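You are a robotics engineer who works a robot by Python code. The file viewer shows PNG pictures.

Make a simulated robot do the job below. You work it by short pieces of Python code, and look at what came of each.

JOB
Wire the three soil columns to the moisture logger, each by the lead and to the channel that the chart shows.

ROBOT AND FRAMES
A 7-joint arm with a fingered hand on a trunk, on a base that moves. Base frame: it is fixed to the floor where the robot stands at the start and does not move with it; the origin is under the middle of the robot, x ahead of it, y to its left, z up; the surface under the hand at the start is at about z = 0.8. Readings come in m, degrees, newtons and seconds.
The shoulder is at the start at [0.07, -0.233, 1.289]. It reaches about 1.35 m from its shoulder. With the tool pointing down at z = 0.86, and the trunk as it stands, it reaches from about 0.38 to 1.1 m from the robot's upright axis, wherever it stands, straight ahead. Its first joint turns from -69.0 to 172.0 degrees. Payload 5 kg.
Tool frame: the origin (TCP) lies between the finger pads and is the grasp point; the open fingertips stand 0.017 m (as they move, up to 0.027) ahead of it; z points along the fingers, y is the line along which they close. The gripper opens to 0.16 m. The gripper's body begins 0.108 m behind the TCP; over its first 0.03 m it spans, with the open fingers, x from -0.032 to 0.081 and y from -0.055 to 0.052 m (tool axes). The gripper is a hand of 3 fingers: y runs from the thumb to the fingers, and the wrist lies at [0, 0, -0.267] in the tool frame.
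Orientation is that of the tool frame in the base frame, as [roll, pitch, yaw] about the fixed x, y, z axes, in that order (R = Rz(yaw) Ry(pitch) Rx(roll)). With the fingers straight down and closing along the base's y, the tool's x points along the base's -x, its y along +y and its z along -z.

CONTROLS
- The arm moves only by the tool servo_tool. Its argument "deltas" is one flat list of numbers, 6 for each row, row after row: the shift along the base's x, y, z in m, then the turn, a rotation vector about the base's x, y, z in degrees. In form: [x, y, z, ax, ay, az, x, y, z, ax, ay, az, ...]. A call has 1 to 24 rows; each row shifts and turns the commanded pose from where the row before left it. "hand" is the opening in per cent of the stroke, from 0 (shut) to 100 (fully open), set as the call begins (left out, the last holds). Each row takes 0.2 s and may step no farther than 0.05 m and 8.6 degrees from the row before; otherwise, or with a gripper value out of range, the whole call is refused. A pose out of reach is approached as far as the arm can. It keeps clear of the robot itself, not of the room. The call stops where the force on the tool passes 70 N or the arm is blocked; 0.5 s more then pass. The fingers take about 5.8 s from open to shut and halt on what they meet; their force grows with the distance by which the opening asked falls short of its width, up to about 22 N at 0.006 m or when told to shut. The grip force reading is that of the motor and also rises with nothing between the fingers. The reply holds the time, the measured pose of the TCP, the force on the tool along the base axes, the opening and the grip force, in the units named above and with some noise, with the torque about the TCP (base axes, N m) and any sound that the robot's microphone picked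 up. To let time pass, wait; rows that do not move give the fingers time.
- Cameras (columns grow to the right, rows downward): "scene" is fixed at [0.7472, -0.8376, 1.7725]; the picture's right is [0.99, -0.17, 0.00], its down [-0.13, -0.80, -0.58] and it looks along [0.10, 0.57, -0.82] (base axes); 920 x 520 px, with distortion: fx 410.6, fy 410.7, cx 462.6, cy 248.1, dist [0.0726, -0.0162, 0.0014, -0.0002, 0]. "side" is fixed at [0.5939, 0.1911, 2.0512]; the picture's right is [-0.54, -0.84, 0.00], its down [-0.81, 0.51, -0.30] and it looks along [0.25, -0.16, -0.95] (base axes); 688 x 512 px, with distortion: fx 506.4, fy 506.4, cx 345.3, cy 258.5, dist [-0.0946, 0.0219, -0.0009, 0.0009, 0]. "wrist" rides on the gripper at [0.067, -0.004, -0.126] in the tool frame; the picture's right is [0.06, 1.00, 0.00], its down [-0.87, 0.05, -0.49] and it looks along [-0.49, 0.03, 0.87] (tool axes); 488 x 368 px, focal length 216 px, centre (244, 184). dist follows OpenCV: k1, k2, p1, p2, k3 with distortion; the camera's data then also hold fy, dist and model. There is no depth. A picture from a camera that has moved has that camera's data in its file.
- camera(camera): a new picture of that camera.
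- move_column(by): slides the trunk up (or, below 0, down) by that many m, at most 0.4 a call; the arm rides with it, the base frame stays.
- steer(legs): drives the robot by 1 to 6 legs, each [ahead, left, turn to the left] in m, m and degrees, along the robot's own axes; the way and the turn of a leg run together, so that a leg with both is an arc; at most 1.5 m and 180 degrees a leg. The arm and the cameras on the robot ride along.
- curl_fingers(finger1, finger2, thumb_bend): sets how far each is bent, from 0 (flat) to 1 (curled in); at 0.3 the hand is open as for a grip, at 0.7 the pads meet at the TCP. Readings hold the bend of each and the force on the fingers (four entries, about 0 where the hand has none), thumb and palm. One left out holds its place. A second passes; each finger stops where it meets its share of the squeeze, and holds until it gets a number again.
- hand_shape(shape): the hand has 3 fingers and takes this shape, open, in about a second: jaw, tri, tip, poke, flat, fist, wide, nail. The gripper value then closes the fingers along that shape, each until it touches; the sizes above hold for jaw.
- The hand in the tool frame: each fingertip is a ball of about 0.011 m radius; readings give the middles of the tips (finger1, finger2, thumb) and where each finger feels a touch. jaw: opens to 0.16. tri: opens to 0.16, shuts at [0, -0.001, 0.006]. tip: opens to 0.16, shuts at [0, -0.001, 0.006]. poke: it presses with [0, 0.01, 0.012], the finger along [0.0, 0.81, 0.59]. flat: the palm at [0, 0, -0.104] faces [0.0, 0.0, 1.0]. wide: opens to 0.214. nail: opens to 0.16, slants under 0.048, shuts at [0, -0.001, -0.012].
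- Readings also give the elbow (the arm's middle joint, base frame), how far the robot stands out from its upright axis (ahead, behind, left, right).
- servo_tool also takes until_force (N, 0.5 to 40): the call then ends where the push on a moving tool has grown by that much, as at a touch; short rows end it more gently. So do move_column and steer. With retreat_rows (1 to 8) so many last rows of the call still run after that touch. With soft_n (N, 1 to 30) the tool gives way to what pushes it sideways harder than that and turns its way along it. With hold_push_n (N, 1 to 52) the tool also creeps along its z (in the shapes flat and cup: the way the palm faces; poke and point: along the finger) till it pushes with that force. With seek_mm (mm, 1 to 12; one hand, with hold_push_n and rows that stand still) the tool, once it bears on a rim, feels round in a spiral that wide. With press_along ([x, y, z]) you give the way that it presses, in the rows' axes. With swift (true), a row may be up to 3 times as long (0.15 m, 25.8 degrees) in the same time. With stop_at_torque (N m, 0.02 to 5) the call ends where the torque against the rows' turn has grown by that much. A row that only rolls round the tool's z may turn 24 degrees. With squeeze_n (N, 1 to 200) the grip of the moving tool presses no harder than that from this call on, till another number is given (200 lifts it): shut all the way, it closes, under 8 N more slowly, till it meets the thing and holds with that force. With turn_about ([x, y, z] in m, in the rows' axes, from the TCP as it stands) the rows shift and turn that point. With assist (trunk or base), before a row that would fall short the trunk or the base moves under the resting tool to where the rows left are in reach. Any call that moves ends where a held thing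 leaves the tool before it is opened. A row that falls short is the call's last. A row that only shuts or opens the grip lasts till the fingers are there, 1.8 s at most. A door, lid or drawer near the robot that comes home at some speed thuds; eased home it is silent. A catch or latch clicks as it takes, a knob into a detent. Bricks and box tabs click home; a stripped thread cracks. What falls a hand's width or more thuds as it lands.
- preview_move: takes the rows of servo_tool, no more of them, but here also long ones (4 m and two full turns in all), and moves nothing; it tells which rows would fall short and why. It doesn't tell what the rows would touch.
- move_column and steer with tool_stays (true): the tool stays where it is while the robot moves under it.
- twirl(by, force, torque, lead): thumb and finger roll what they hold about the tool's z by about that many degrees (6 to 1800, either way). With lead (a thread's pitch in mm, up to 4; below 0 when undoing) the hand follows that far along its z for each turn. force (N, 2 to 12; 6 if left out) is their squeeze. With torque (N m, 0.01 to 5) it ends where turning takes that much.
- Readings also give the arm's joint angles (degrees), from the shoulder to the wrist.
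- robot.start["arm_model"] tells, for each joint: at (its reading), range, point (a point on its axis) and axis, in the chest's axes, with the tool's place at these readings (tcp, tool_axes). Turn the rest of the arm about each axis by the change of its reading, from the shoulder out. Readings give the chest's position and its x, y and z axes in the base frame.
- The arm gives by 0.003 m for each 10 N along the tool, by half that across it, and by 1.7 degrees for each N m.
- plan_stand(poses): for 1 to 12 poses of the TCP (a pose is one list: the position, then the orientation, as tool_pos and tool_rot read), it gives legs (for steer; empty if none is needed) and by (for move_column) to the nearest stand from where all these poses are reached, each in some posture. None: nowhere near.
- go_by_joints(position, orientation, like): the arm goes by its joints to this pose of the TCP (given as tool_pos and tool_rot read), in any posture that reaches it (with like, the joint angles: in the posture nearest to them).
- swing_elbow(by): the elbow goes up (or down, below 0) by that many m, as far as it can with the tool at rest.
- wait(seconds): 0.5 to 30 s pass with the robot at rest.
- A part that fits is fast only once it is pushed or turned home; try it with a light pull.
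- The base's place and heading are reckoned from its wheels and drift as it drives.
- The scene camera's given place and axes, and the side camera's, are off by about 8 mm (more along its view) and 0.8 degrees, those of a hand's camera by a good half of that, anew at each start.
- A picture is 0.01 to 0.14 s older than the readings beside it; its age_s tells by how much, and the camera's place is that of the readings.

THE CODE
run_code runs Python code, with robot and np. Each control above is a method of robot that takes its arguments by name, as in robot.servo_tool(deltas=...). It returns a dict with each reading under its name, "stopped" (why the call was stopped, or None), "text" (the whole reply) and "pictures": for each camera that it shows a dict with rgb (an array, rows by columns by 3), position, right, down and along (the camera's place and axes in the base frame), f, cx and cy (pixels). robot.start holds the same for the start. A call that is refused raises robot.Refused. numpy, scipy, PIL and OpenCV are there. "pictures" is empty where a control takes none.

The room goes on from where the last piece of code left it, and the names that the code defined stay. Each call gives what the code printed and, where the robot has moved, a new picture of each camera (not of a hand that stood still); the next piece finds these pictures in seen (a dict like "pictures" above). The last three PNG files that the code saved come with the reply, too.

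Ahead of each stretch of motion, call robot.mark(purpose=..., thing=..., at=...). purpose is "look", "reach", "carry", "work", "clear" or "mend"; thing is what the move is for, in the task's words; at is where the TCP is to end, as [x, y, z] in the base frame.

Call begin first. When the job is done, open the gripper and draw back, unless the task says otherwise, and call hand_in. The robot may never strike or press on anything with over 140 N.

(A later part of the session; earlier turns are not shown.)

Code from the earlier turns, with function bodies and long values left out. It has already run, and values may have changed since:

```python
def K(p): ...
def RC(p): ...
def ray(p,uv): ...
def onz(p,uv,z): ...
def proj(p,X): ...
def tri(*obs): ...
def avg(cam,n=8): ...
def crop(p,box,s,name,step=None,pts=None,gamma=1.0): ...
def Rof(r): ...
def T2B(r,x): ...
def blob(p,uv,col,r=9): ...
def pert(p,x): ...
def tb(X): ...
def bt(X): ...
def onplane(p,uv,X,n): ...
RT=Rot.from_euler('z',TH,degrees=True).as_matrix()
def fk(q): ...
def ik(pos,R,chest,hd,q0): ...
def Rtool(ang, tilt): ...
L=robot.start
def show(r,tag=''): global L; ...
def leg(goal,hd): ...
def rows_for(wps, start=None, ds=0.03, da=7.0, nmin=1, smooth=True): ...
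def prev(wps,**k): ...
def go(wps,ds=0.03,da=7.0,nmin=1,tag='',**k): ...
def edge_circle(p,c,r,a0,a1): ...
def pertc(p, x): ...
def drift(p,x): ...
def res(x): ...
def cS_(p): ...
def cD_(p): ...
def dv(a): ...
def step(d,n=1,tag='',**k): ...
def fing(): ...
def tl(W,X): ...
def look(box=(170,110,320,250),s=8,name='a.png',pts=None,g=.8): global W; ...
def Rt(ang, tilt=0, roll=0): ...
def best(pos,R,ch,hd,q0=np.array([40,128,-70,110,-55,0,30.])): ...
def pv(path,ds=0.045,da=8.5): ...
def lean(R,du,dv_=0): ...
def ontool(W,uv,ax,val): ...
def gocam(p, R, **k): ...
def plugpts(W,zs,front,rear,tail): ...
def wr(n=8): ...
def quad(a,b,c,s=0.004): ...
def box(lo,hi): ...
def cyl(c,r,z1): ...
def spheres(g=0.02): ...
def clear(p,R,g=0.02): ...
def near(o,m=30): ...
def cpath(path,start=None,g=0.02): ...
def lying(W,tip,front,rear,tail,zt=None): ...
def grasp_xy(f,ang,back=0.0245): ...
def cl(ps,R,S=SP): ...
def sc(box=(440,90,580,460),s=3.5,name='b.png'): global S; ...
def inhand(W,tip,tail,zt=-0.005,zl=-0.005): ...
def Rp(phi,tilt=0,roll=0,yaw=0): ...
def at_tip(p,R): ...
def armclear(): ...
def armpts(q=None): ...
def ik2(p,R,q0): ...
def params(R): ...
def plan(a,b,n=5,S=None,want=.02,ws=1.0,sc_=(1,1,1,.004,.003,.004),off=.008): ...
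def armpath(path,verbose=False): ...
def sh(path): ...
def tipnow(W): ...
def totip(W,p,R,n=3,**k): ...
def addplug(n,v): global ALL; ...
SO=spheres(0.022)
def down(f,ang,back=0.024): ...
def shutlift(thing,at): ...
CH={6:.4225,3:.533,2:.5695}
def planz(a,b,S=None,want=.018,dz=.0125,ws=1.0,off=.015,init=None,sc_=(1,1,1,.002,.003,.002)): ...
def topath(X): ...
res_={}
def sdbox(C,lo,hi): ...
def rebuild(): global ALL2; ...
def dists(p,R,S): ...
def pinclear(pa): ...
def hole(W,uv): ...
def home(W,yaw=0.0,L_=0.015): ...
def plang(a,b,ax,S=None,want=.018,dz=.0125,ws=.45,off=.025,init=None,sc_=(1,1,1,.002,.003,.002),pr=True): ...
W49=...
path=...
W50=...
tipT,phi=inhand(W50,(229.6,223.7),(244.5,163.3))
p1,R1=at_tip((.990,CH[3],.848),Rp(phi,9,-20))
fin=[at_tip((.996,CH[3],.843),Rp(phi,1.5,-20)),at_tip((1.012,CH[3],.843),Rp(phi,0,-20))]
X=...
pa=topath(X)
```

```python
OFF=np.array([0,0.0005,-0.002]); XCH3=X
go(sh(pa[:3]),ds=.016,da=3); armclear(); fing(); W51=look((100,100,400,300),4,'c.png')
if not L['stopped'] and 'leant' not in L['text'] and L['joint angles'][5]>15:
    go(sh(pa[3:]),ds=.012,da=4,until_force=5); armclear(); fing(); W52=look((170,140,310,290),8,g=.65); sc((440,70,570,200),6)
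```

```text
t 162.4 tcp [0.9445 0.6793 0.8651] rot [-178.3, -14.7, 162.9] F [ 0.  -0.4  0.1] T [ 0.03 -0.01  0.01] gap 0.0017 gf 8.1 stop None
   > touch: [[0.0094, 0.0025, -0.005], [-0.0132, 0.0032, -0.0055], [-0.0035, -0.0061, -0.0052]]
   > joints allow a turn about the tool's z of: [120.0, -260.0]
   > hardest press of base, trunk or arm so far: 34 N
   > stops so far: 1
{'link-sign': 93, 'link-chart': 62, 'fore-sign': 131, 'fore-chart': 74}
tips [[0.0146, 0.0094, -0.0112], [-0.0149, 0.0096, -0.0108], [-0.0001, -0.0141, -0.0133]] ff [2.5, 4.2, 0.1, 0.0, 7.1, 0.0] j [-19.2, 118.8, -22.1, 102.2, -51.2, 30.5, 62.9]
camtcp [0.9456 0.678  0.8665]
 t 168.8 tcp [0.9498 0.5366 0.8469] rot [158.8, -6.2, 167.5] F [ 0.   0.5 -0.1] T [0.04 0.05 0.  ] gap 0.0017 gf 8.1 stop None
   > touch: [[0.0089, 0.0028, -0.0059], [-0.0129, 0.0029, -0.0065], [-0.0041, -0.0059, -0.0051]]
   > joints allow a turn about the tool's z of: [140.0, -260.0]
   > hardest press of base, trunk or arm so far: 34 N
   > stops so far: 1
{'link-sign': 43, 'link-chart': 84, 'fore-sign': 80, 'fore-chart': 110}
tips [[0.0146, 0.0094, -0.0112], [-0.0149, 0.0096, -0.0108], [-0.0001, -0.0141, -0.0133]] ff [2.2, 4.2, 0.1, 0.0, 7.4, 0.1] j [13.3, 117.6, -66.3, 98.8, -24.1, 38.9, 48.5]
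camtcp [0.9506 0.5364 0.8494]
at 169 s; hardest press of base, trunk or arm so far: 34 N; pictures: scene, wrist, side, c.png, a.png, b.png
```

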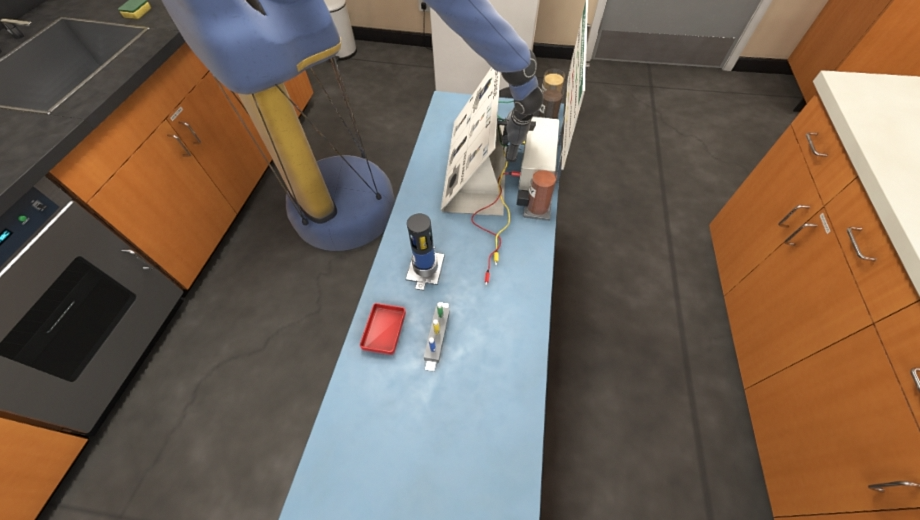

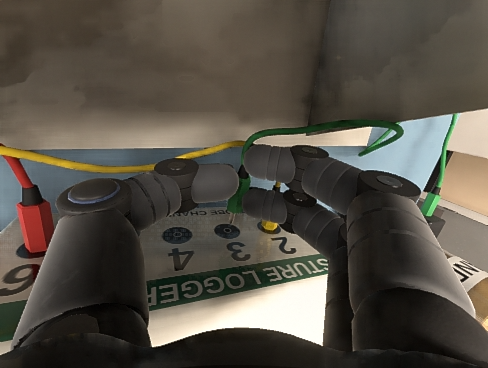

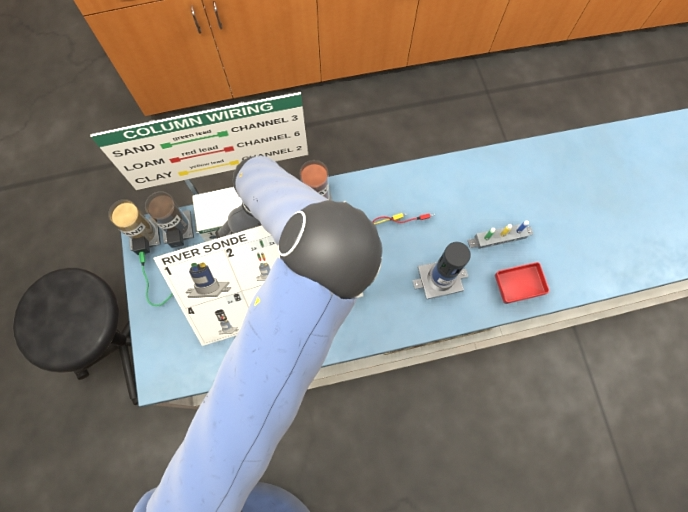

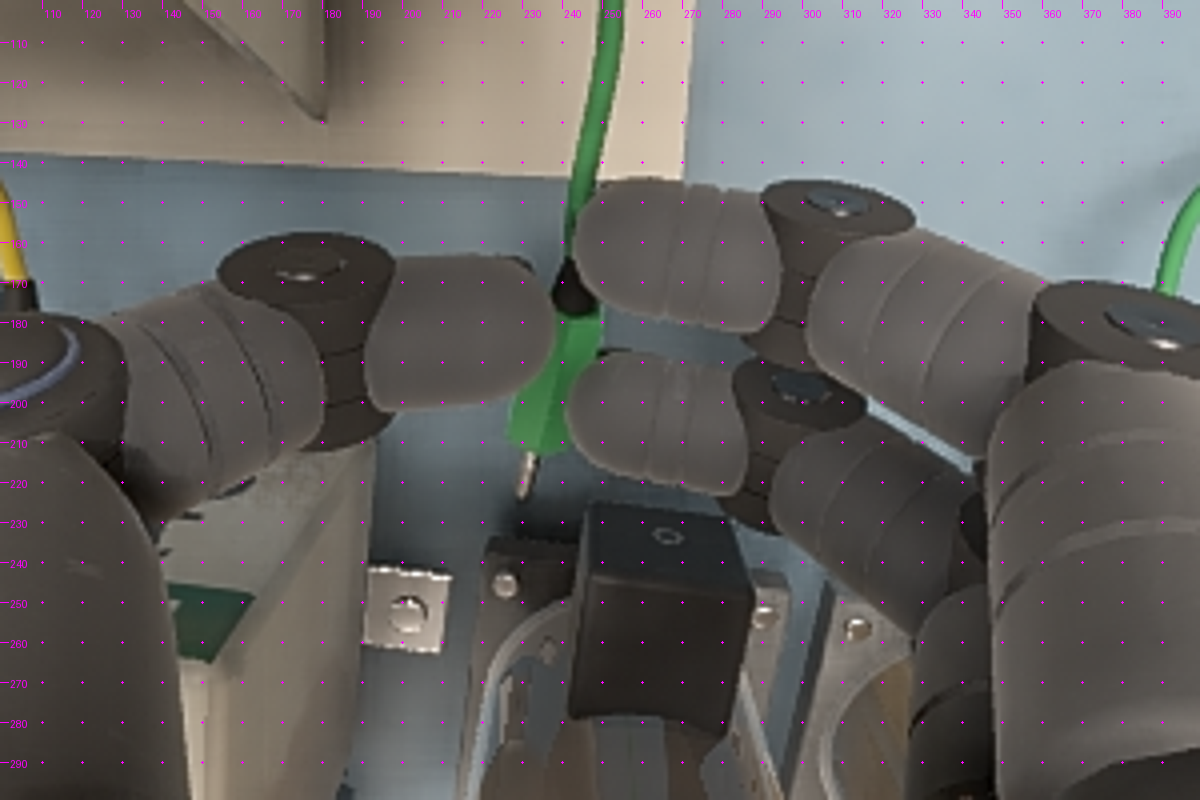

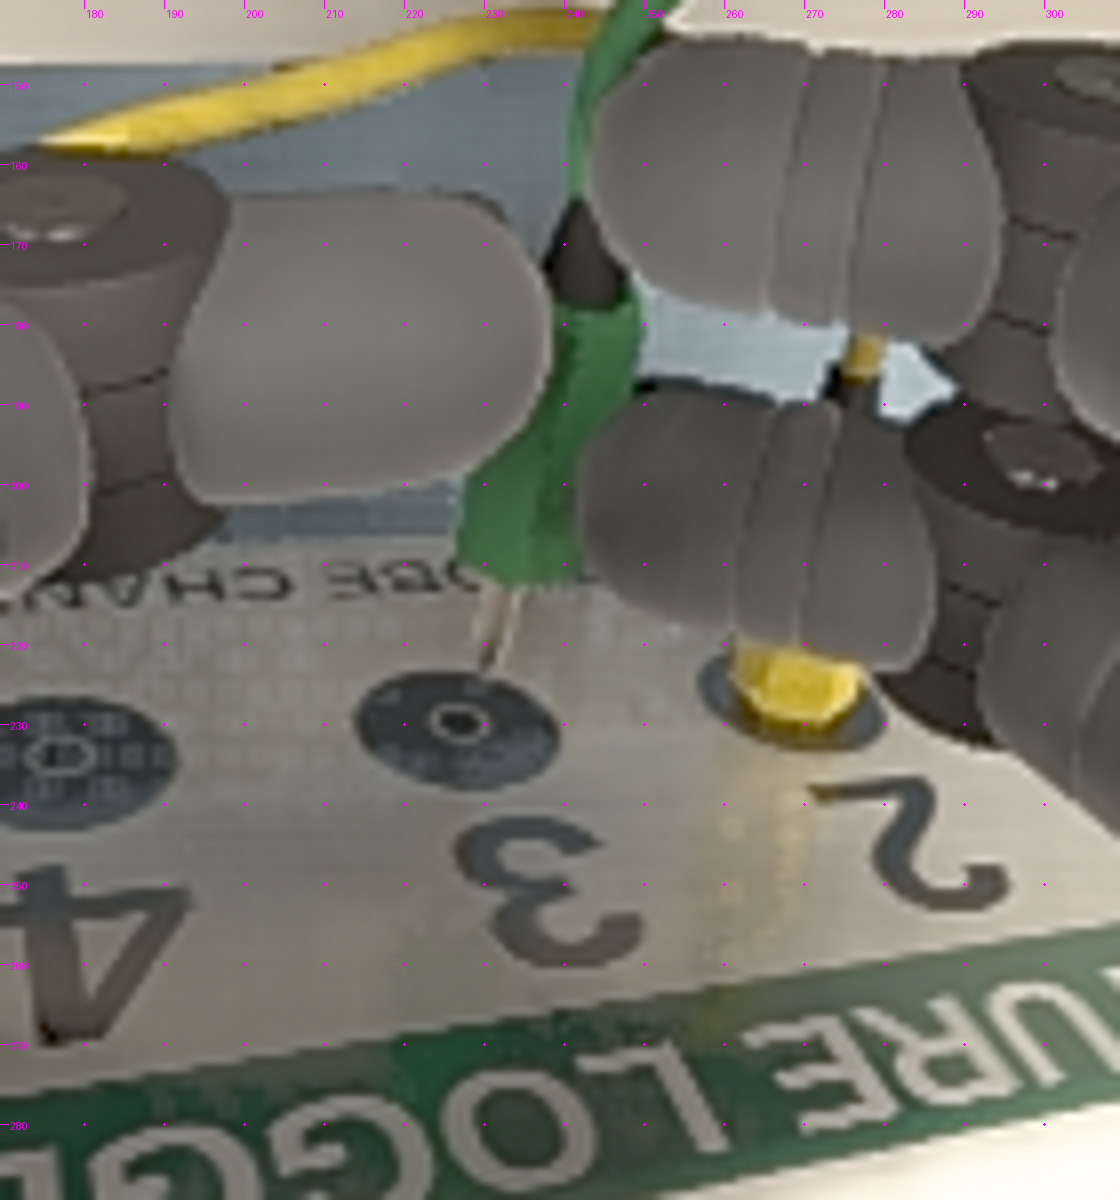

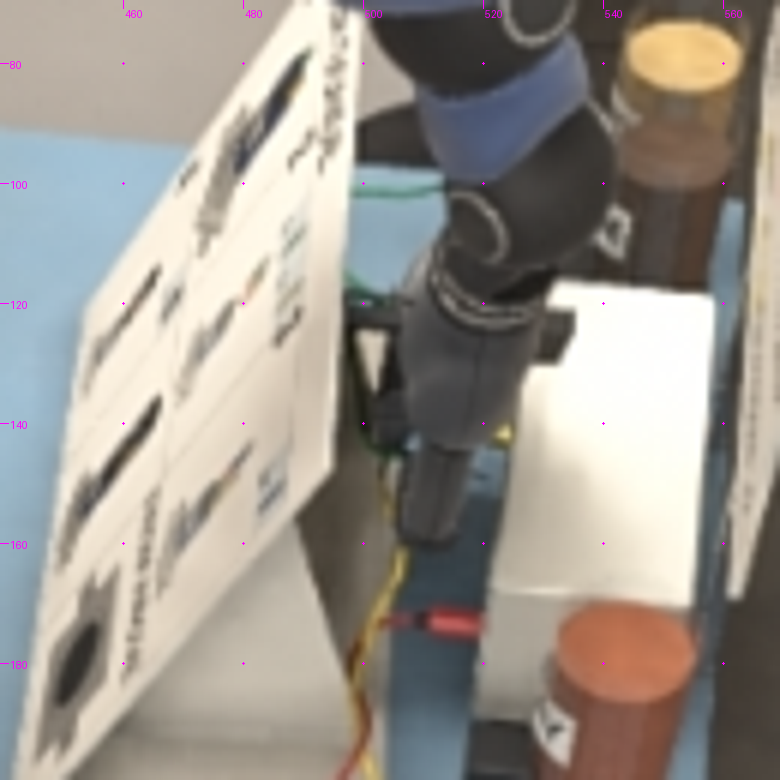

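```python
tipT,phi=inhand(W52,(230,223.8),(244.2,163.5)); s3=hole(W52,(226.8,229.8)); print(s3,tipnow(W52),'loam',hole(W51,(266.3,233.3)))
totip(W52,s3-[.0025,0,0],Rp(phi,2.5,-17),4,until_force=4); armclear(); W53=look((195,170,285,260),12,g=.6)
```

```text
tip [-0.04   -0.0072 -0.005 ] tail [ 0.0099 -0.0001 -0.005 ] phi 8.101405894027982 len 0.050354506488824106
[0.9993 0.5332 0.8431] [0.9913 0.5334 0.8471] loam [0.9993 0.7044 0.8428]
 t 170.0 tcp [0.9547 0.5364 0.839 ] rot [163.0, 0.1, 167.9] F [-0.  -1.9 -1.5] T [ 0.01  0.04 -0.03] gap 0.0017 gf 8.1 stop None
   > touch: [[0.0094, 0.0025, -0.0066], [-0.0132, 0.0026, -0.0059], [-0.0036, -0.007, -0.0044]]
   > joints allow a turn about the tool's z of: [130.0, -250.0]
   > hardest press of base, trunk or arm so far: 34 N
   > stops so far: 1
{'link-sign': 23, 'link-chart': 108, 'fore-sign': 76, 'fore-chart': 132}
camtcp [0.9555 0.5354 0.8407]
at 170 s; hardest press of base, trunk or arm so far: 34 N; pictures: scene, wrist, side, a.png
```

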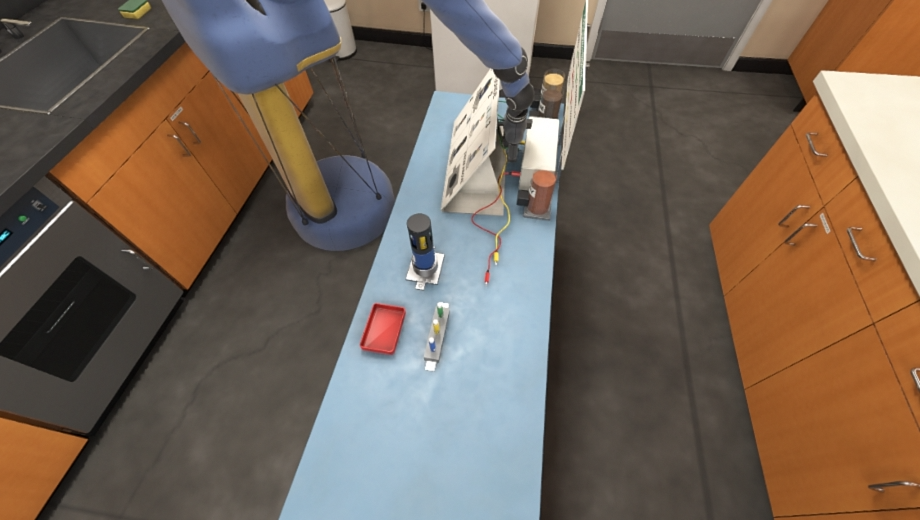

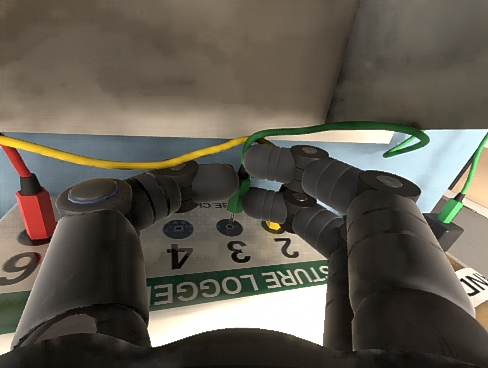

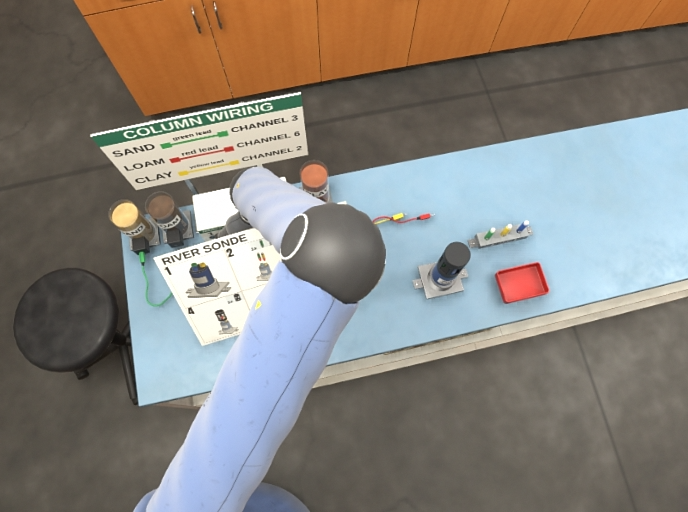

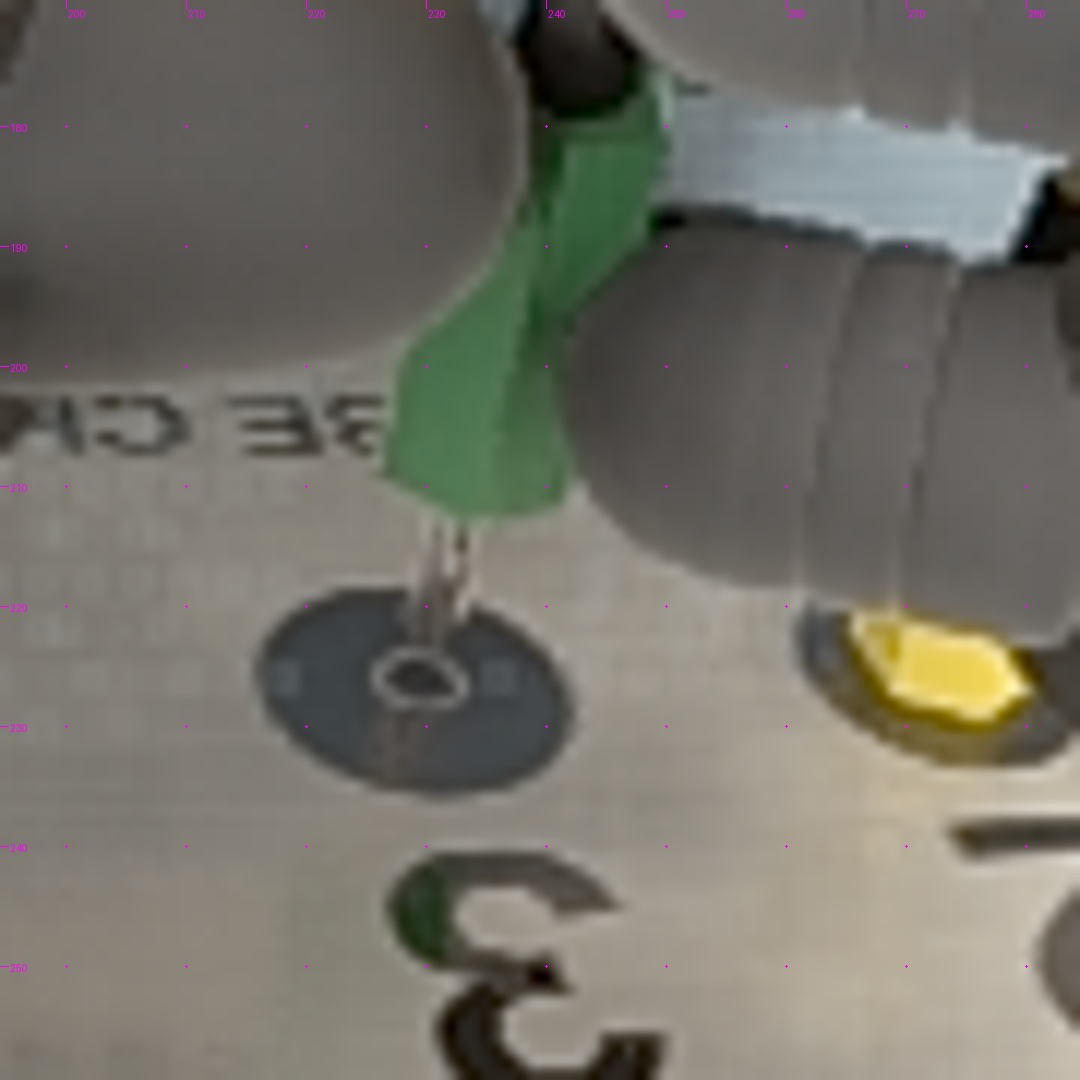

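```python
robot.mark(purpose='work',thing='green plug into logger channel 3',at=bt([0.972,0.536,0.837]).tolist())
s3=hole(W53,(229.5,226)); print(s3,tipnow(W53))
totip(W53,s3+[.0065,0,.0002],Rp(phi,0.5,-17),6,until_force=6); fing(); W54=look((195,150,285,250),11,g=.6); print(tipnow(W54))
```

```text
[0.9993 0.5333 0.8423] [0.9962 0.5328 0.8434]
 t 171.5 tcp [0.9638 0.5382 0.837 ] rot [162.9, 1.8, 167.5] F [-4.5 -0.2  1.5] T [-0.   -0.05  0.  ] gap 0.0016 gf 7.7 stop None
   > touch: [[0.0091, 0.0033, -0.0048], [-0.0123, 0.0032, -0.0071], [-0.0034, -0.0062, -0.0052]]
   > joints allow a turn about the tool's z of: [130.0, -250.0]
   > hardest press of base, trunk or arm so far: 34 N
   > stops so far: 1
tips [[0.0148, 0.0104, -0.0127], [-0.0148, 0.01, -0.0126], [-0.0001, -0.0141, -0.0133]] ff [2.4, 6.8, 0.0, 0.0, 8.5, 0.0] j [14.8, 118.5, -68.0, 102.7, -21.0, 27.7, 48.2]
camtcp [0.9617 0.5364 0.8389]
[1.0023 0.5335 0.8428]
at 171 s; hardest press of base, trunk or arm so far: 34 N; pictures: scene, wrist, side, a.png
```

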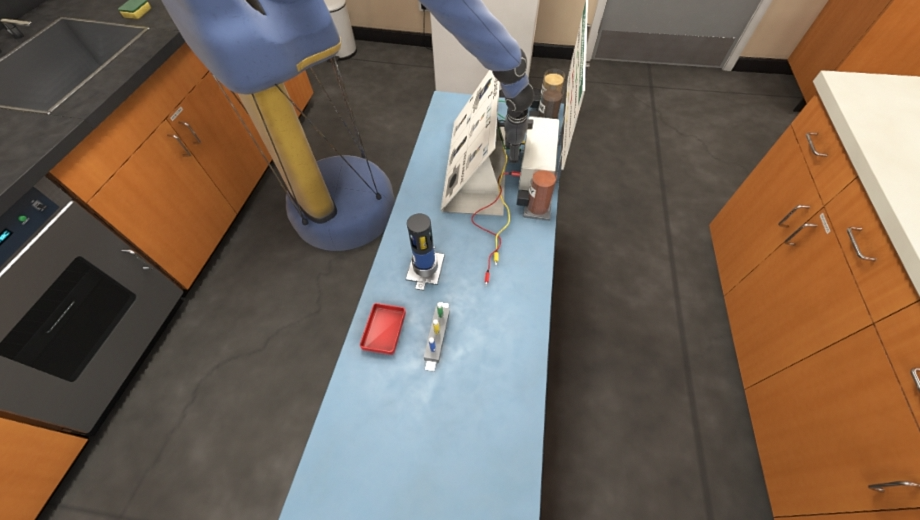

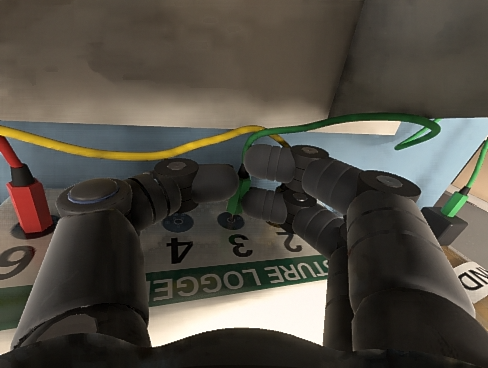

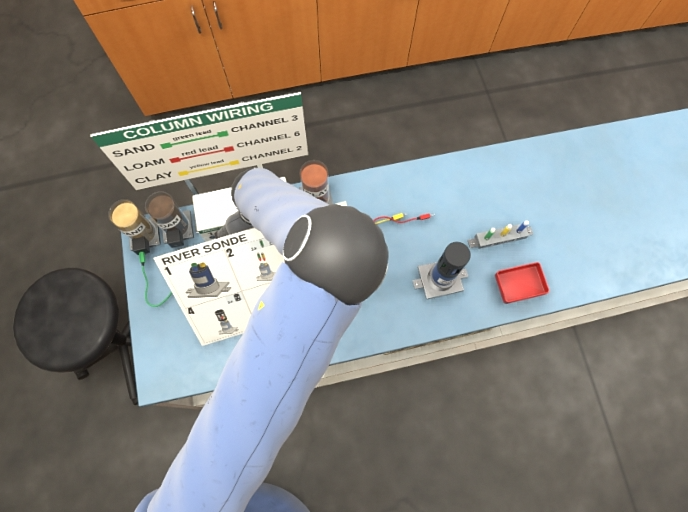

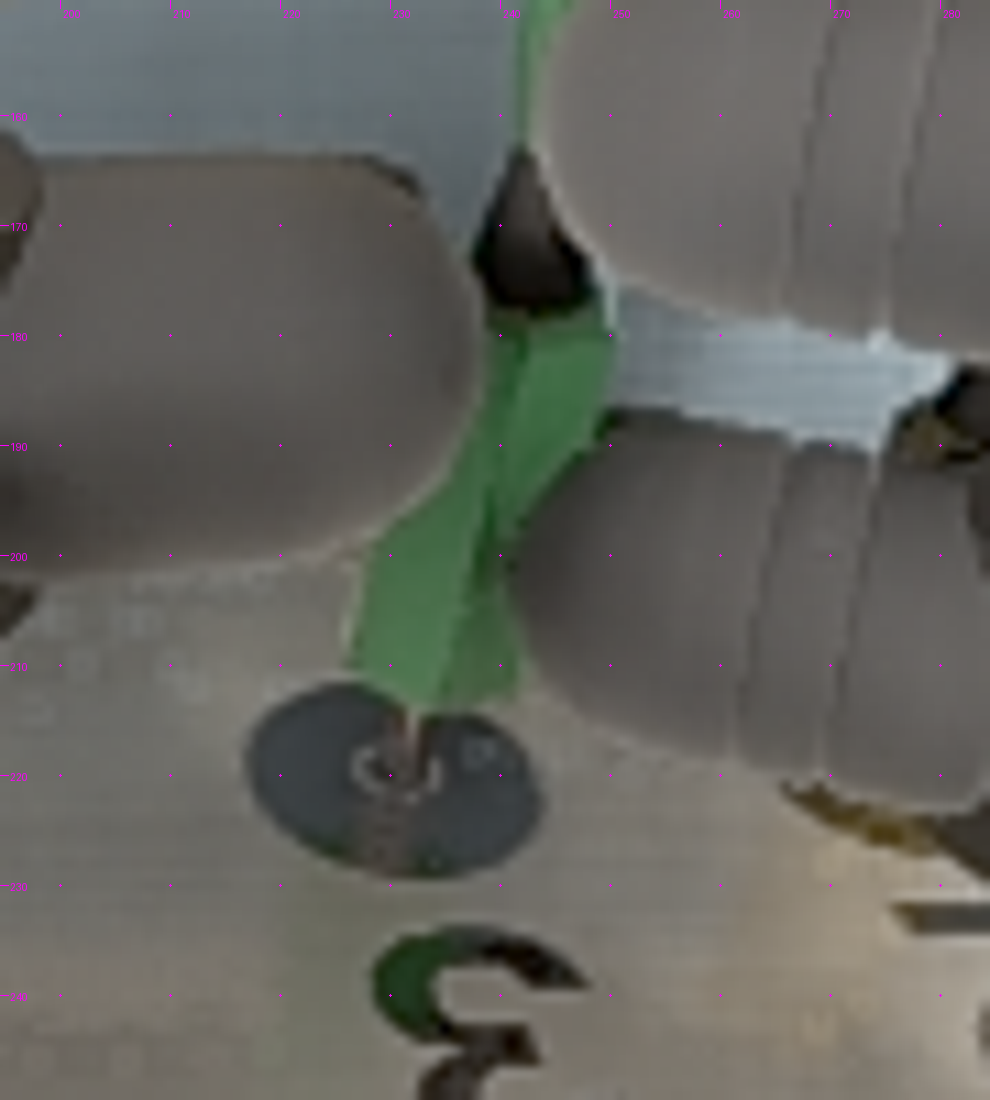

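```python
def home(W,L_=0.015):
    up=-W['R'][:,2]*0.0004
    show(robot.servo_tool(deltas=list(up)+[0]*9,hand=0,squeeze_n=22))
    if L['grip_force']<15: print('weak grip'); return
    step([L_,0,0],9,until_force=24); fing()
home(W54,0.014); W55=look((195,150,285,250),11,g=.6); print(tipnow(W55))
```

```text
t 172.2 tcp [0.9639 0.5377 0.8368] rot [162.9, 1.8, 167.4] F [-4.2 -2.2  1.7] T [-0.03 -0.03 -0.07] gap 0.0002 gf 22.1 stop None
   > touch: [[0.0093, 0.0015, -0.0046], [-0.0125, 0.0034, -0.0055], [-0.0048, -0.0053, -0.004]]
   > joints allow a turn about the tool's z of: [130.0, -250.0]
   > hardest press of base, trunk or arm so far: 34 N
   > stops so far: 1
 t 174.3 tcp [0.972  0.5374 0.8367] rot [162.9, 1.6, 167.4] F [-18.   -1.8   2.7] T [ 0.04 -0.16 -0.02] gap 0.0002 gf 21.9 stop None
   > touch: [[0.0099, 0.0034, -0.0055], [-0.0121, 0.0036, -0.0048], [-0.0044, -0.0054, -0.0052]]
   > joints allow a turn about the tool's z of: [130.0, -250.0]
   > heard: snap
   > hardest press of base, trunk or arm so far: 34 N
   > stops so far: 1
tips [[0.0148, 0.0081, -0.0114], [-0.0151, 0.0117, -0.0108], [0.0005, -0.0133, -0.0131]] ff [11.2, 14.6, 0.0, 0.1, 22.4, 0.0] j [14.3, 117.7, -67.0, 101.1, -21.8, 28.7, 48.0]
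camtcp [0.9732 0.5348 0.8393]
[1.0138 0.5318 0.8431]
at 174 s; hardest press of base, trunk or arm so far: 34 N; pictures: scene, wrist, side, a.png
```

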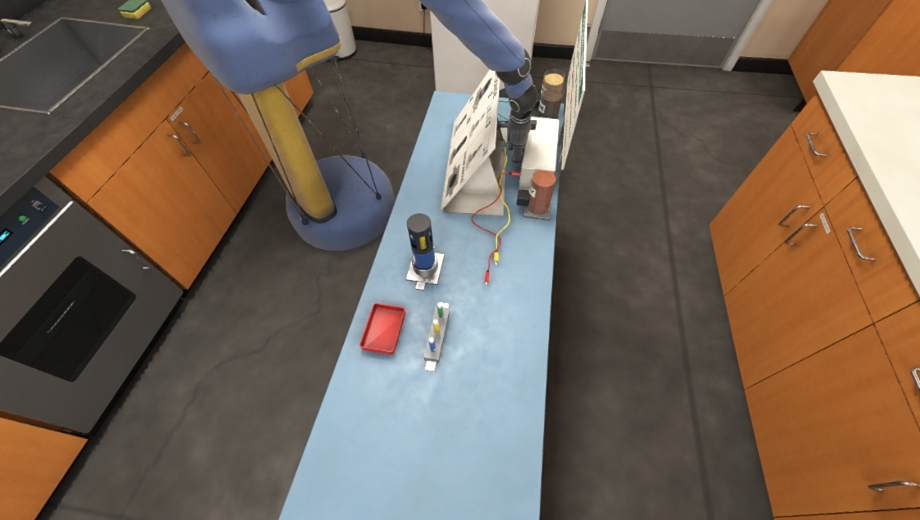

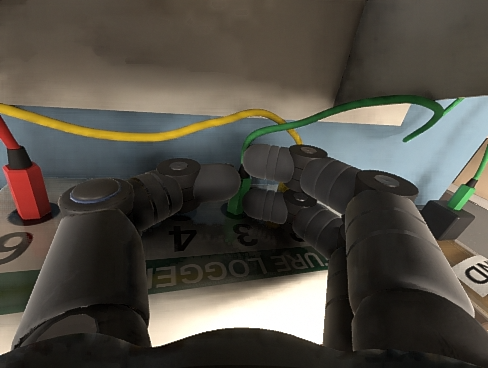

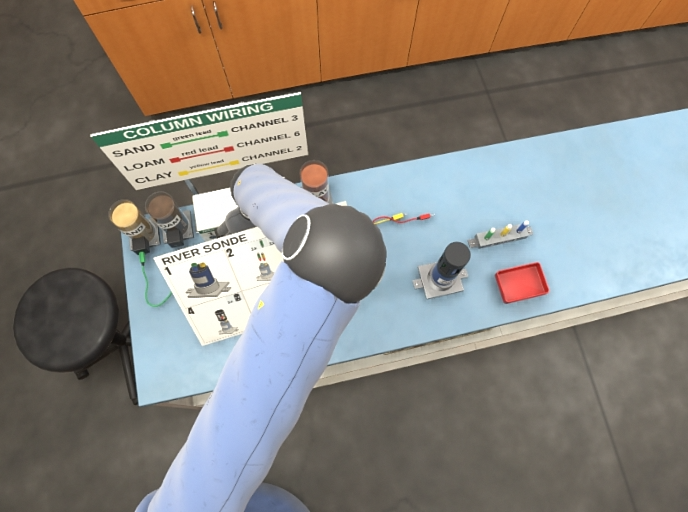

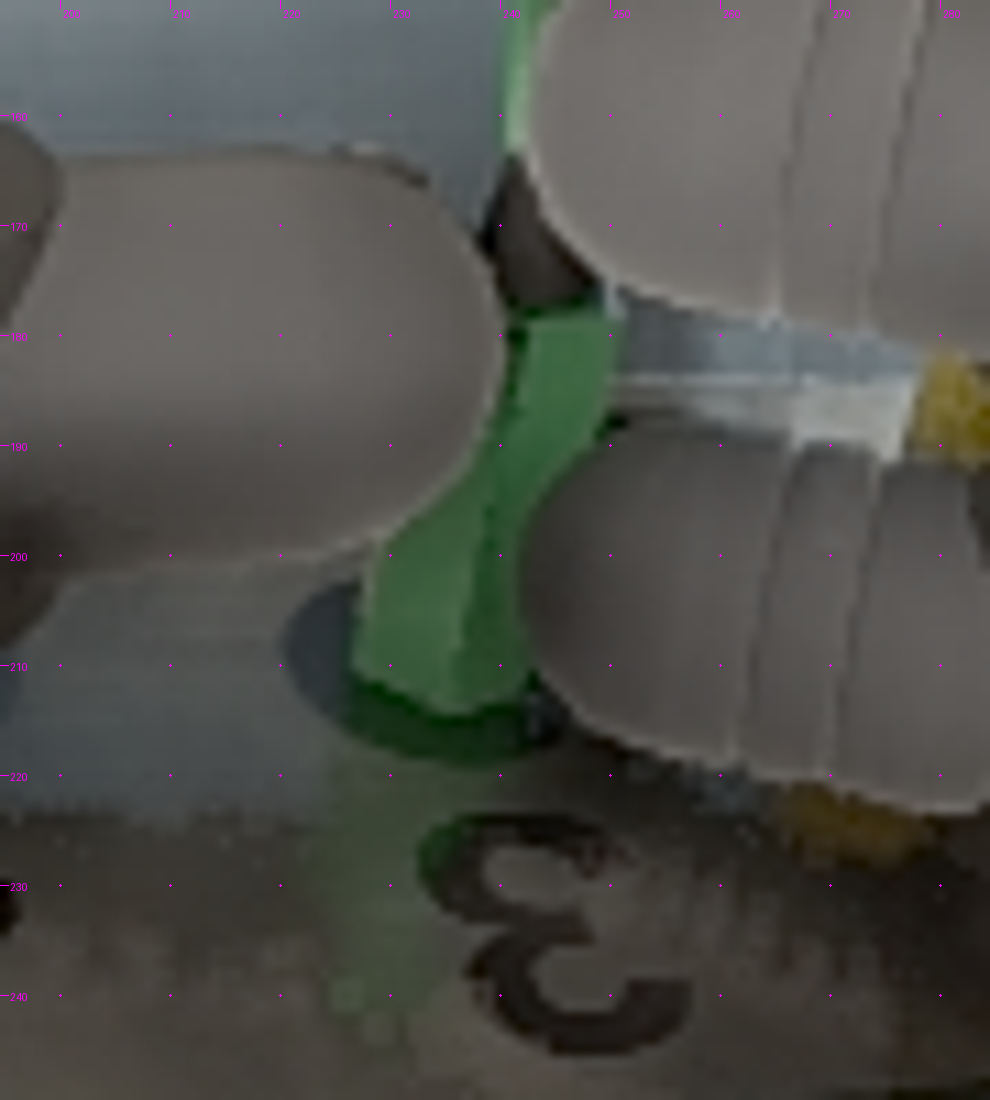

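```python
show(robot.servo_tool(deltas=(list(bt([-0.0025,0,0]))+[0,0,0])*3+[0]*12)); W56=look((195,150,285,250),6,g=.6)
addplug('p3',.5333); rebuild()
W=W56; c0=tb(W['tcp']); pr=params(W['R']); a=c0-0.022*(RT.T@W['R'])[:,2]+[-.008,0,0]
for init in [(-.01,0,0,20,6,10),(-.01,0,0,-20,6,0)]:
    X=plang((*a,pr[0],5,pr[2]+3),(1.0,.50,.99,0,2,0),2,S=SO,init=init,ws=.6,want=.016); out=topath(X); res_[init[3]]=out
    cpath(out[1:],start=(bt(out[0][0]),out[0][1]),g=.022); armpath(out); pv(out)
S=sc((460,160,550,300),9); D=cD_(avg('side',6)); crop(D,(340,190,450,260),10,'c.png',10)
```

```text
t 175.3 tcp [0.9718 0.5375 0.8369] rot [163.0, 1.9, 167.4] F [-1.4 -3.3  1.9] T [ 0.   -0.04 -0.04] gap 0.0002 gf 21.1 stop None
   > mean force: [-2.55, -2.52, 2.4]
   > touch: [[0.0088, 0.0011, -0.0052], [-0.0123, 0.0026, -0.0043], [-0.0039, -0.0056, -0.0048]]
   > joints allow a turn about the tool's z of: [130.0, -250.0]
   > hardest press of base, trunk or arm so far: 34 N
   > stops so far: 1
camtcp [0.9724 0.5344 0.8391]
[[  0.965   0.528   0.86    7.949   5.    -14.185]
 [  0.958   0.551   0.872   4.509  11.528   7.21 ]
 [  0.959   0.564   0.884   5.848  12.274  22.416]
 [  0.961   0.57    0.896   8.936  12.678  31.177]
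 [  0.965   0.572   0.907  12.211  12.88   35.13 ]
 [  0.97    0.569   0.919  14.374  12.323  35.567]
 [  0.974   0.562   0.931  14.674  10.663  33.323]
 [  0.979   0.553   0.943  13.389   8.725  28.963]
 [  0.984   0.541   0.955  10.937   6.888  23.003]
 [  0.989   0.528   0.966   7.691   5.19   15.917]
 [  0.994   0.514   0.978   3.96    3.578   8.126]
 [  1.      0.5     0.99    0.      2.      0.   ]] 0.0006073335119343797
   sign (9, 'cam', [0.965, 0.528, 0.86])
   g2 (24, 'finger', [0.959, 0.565, 0.886])
   logger (6, 'thumb', [0.965, 0.528, 0.86])
   p6 (31, 'thumb', [0.965, 0.528, 0.86])
   p2 (17, 'finger', [0.96, 0.544, 0.868])
   p3 (19, 'finger', [0.965, 0.528, 0.86])
forearm axis to (chart,sign): [113 116] end q [  6. 127. -51.  99. -44.  32.  53.]
every row is in reach
[[  0.965   0.528   0.86    7.949   5.    -14.185]
 [  0.957   0.555   0.872   4.248  12.402 -20.654]
 [  0.958   0.586   0.884   5.238  13.059 -27.317]
 [  0.963   0.613   0.896   3.873  12.986 -35.064]
 [  0.973   0.629   0.907  -2.47   11.282 -37.303]
 [  0.983   0.635   0.919  -9.285   8.942 -34.296]
 [  0.992   0.627   0.931 -12.622   7.194 -28.116]
 [  0.998   0.61    0.943 -12.56    5.694 -21.786]
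 [  1.      0.587   0.955 -10.538   4.433 -15.798]
 [  1.001   0.56    0.966  -7.459   3.427 -10.25 ]
 [  1.001   0.531   0.978  -3.842   2.646  -5.04 ]
 [  1.      0.5     0.99    0.      2.      0.   ]] 0.0009394620713129465
   sign (9, 'cam', [0.965, 0.528, 0.86])
   logger (6, 'thumb', [0.965, 0.528, 0.86])
   loam (22, 'finger', [0.991, 0.628, 0.93])
   p6 (31, 'thumb', [0.965, 0.528, 0.86])
   p2 (17, 'thumb', [0.962, 0.608, 0.893])
   p3 (10, 'thumb', [0.958, 0.581, 0.882])
forearm axis to (chart,sign): [132 116] end q [  3. 129. -51. 100. -40.  33.  54.]
every row is in reach
at 175 s; hardest press of base, trunk or arm so far: 34 N; pictures: scene, wrist, side, a.png, b.png, c.png
```

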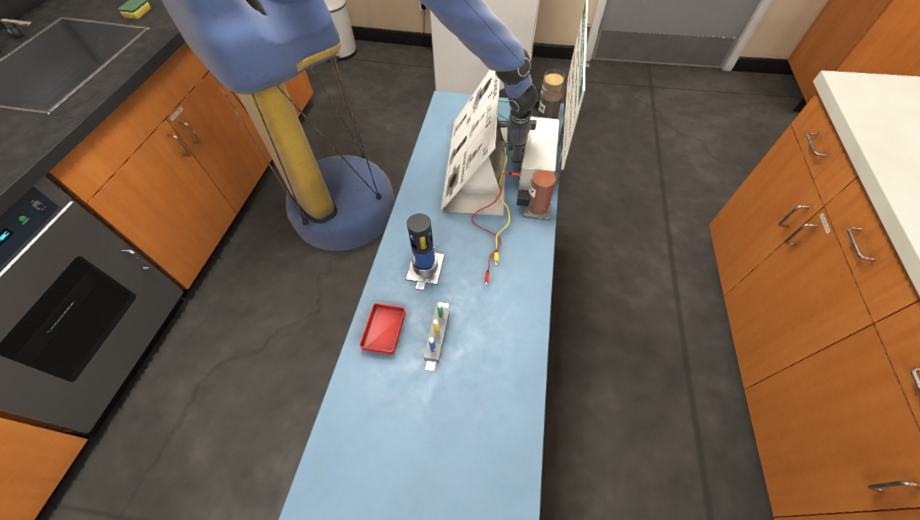

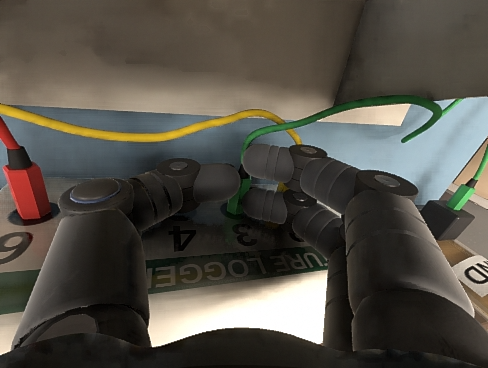

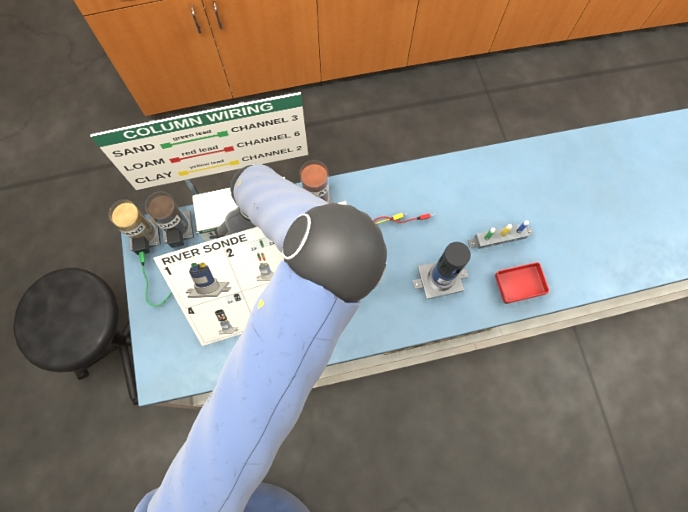

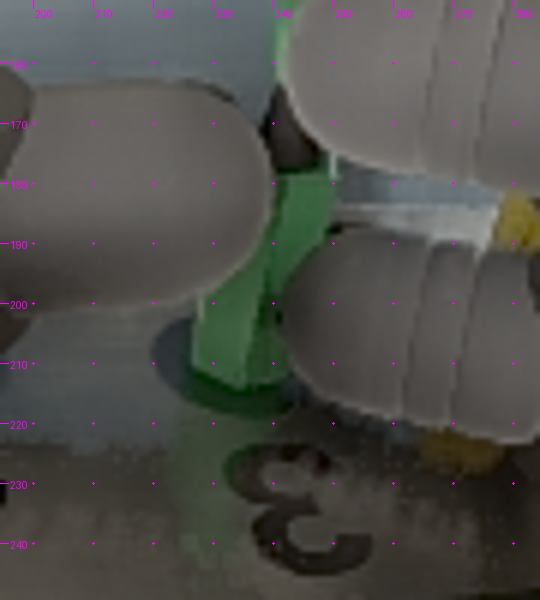

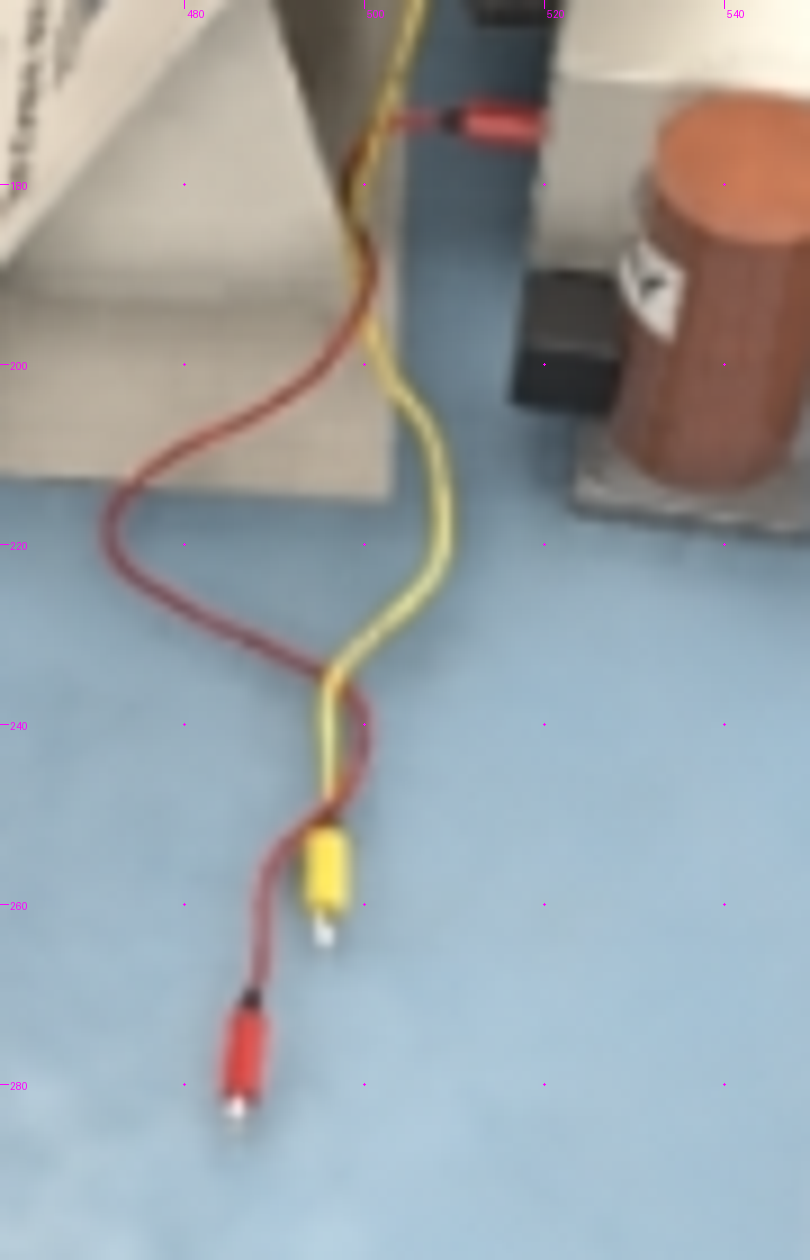

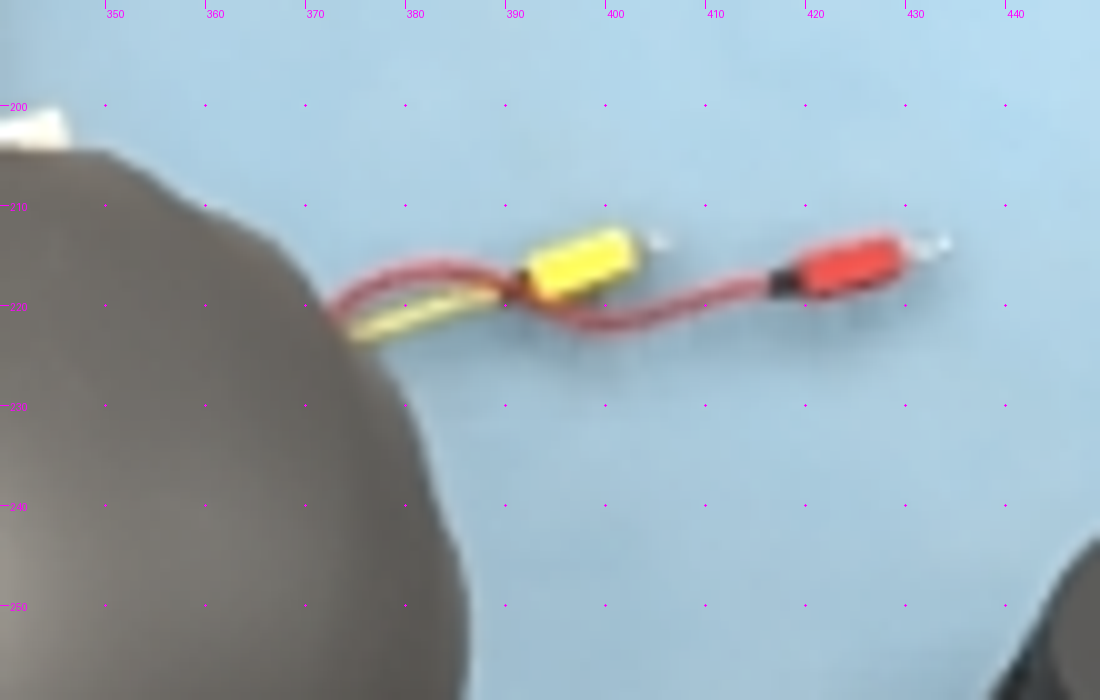

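```python
show(robot.servo_tool(deltas=list(bt(np.array([-0.002,0,0])))+[0]*3+[0]*12))
print(tb(L['mean force']))
W=look()
```

```text
 t 176.0 tcp [0.9716 0.5384 0.8374] rot [163.0, 2.0, 167.4] F [ 5.4 -4.1  1.9] T [-0.02 -0.01 -0.1 ] gap 0.0002 gf 21.8 stop None
   > mean force: [3.21, -4.86, 1.7]
   > touch: [[0.0094, 0.0023, -0.0039], [-0.0124, 0.0027, -0.005], [-0.0042, -0.0058, -0.0049]]
   > joints allow a turn about the tool's z of: [130.0, -250.0]
   > hardest press of base, trunk or arm so far: 34 N
   > stops so far: 1
[ 4.6907 -3.4527  1.7   ]
camtcp [0.9726 0.5358 0.8388]
at 176 s; hardest press of base, trunk or arm so far: 34 N; pictures: scene, wrist, side, a.png
```

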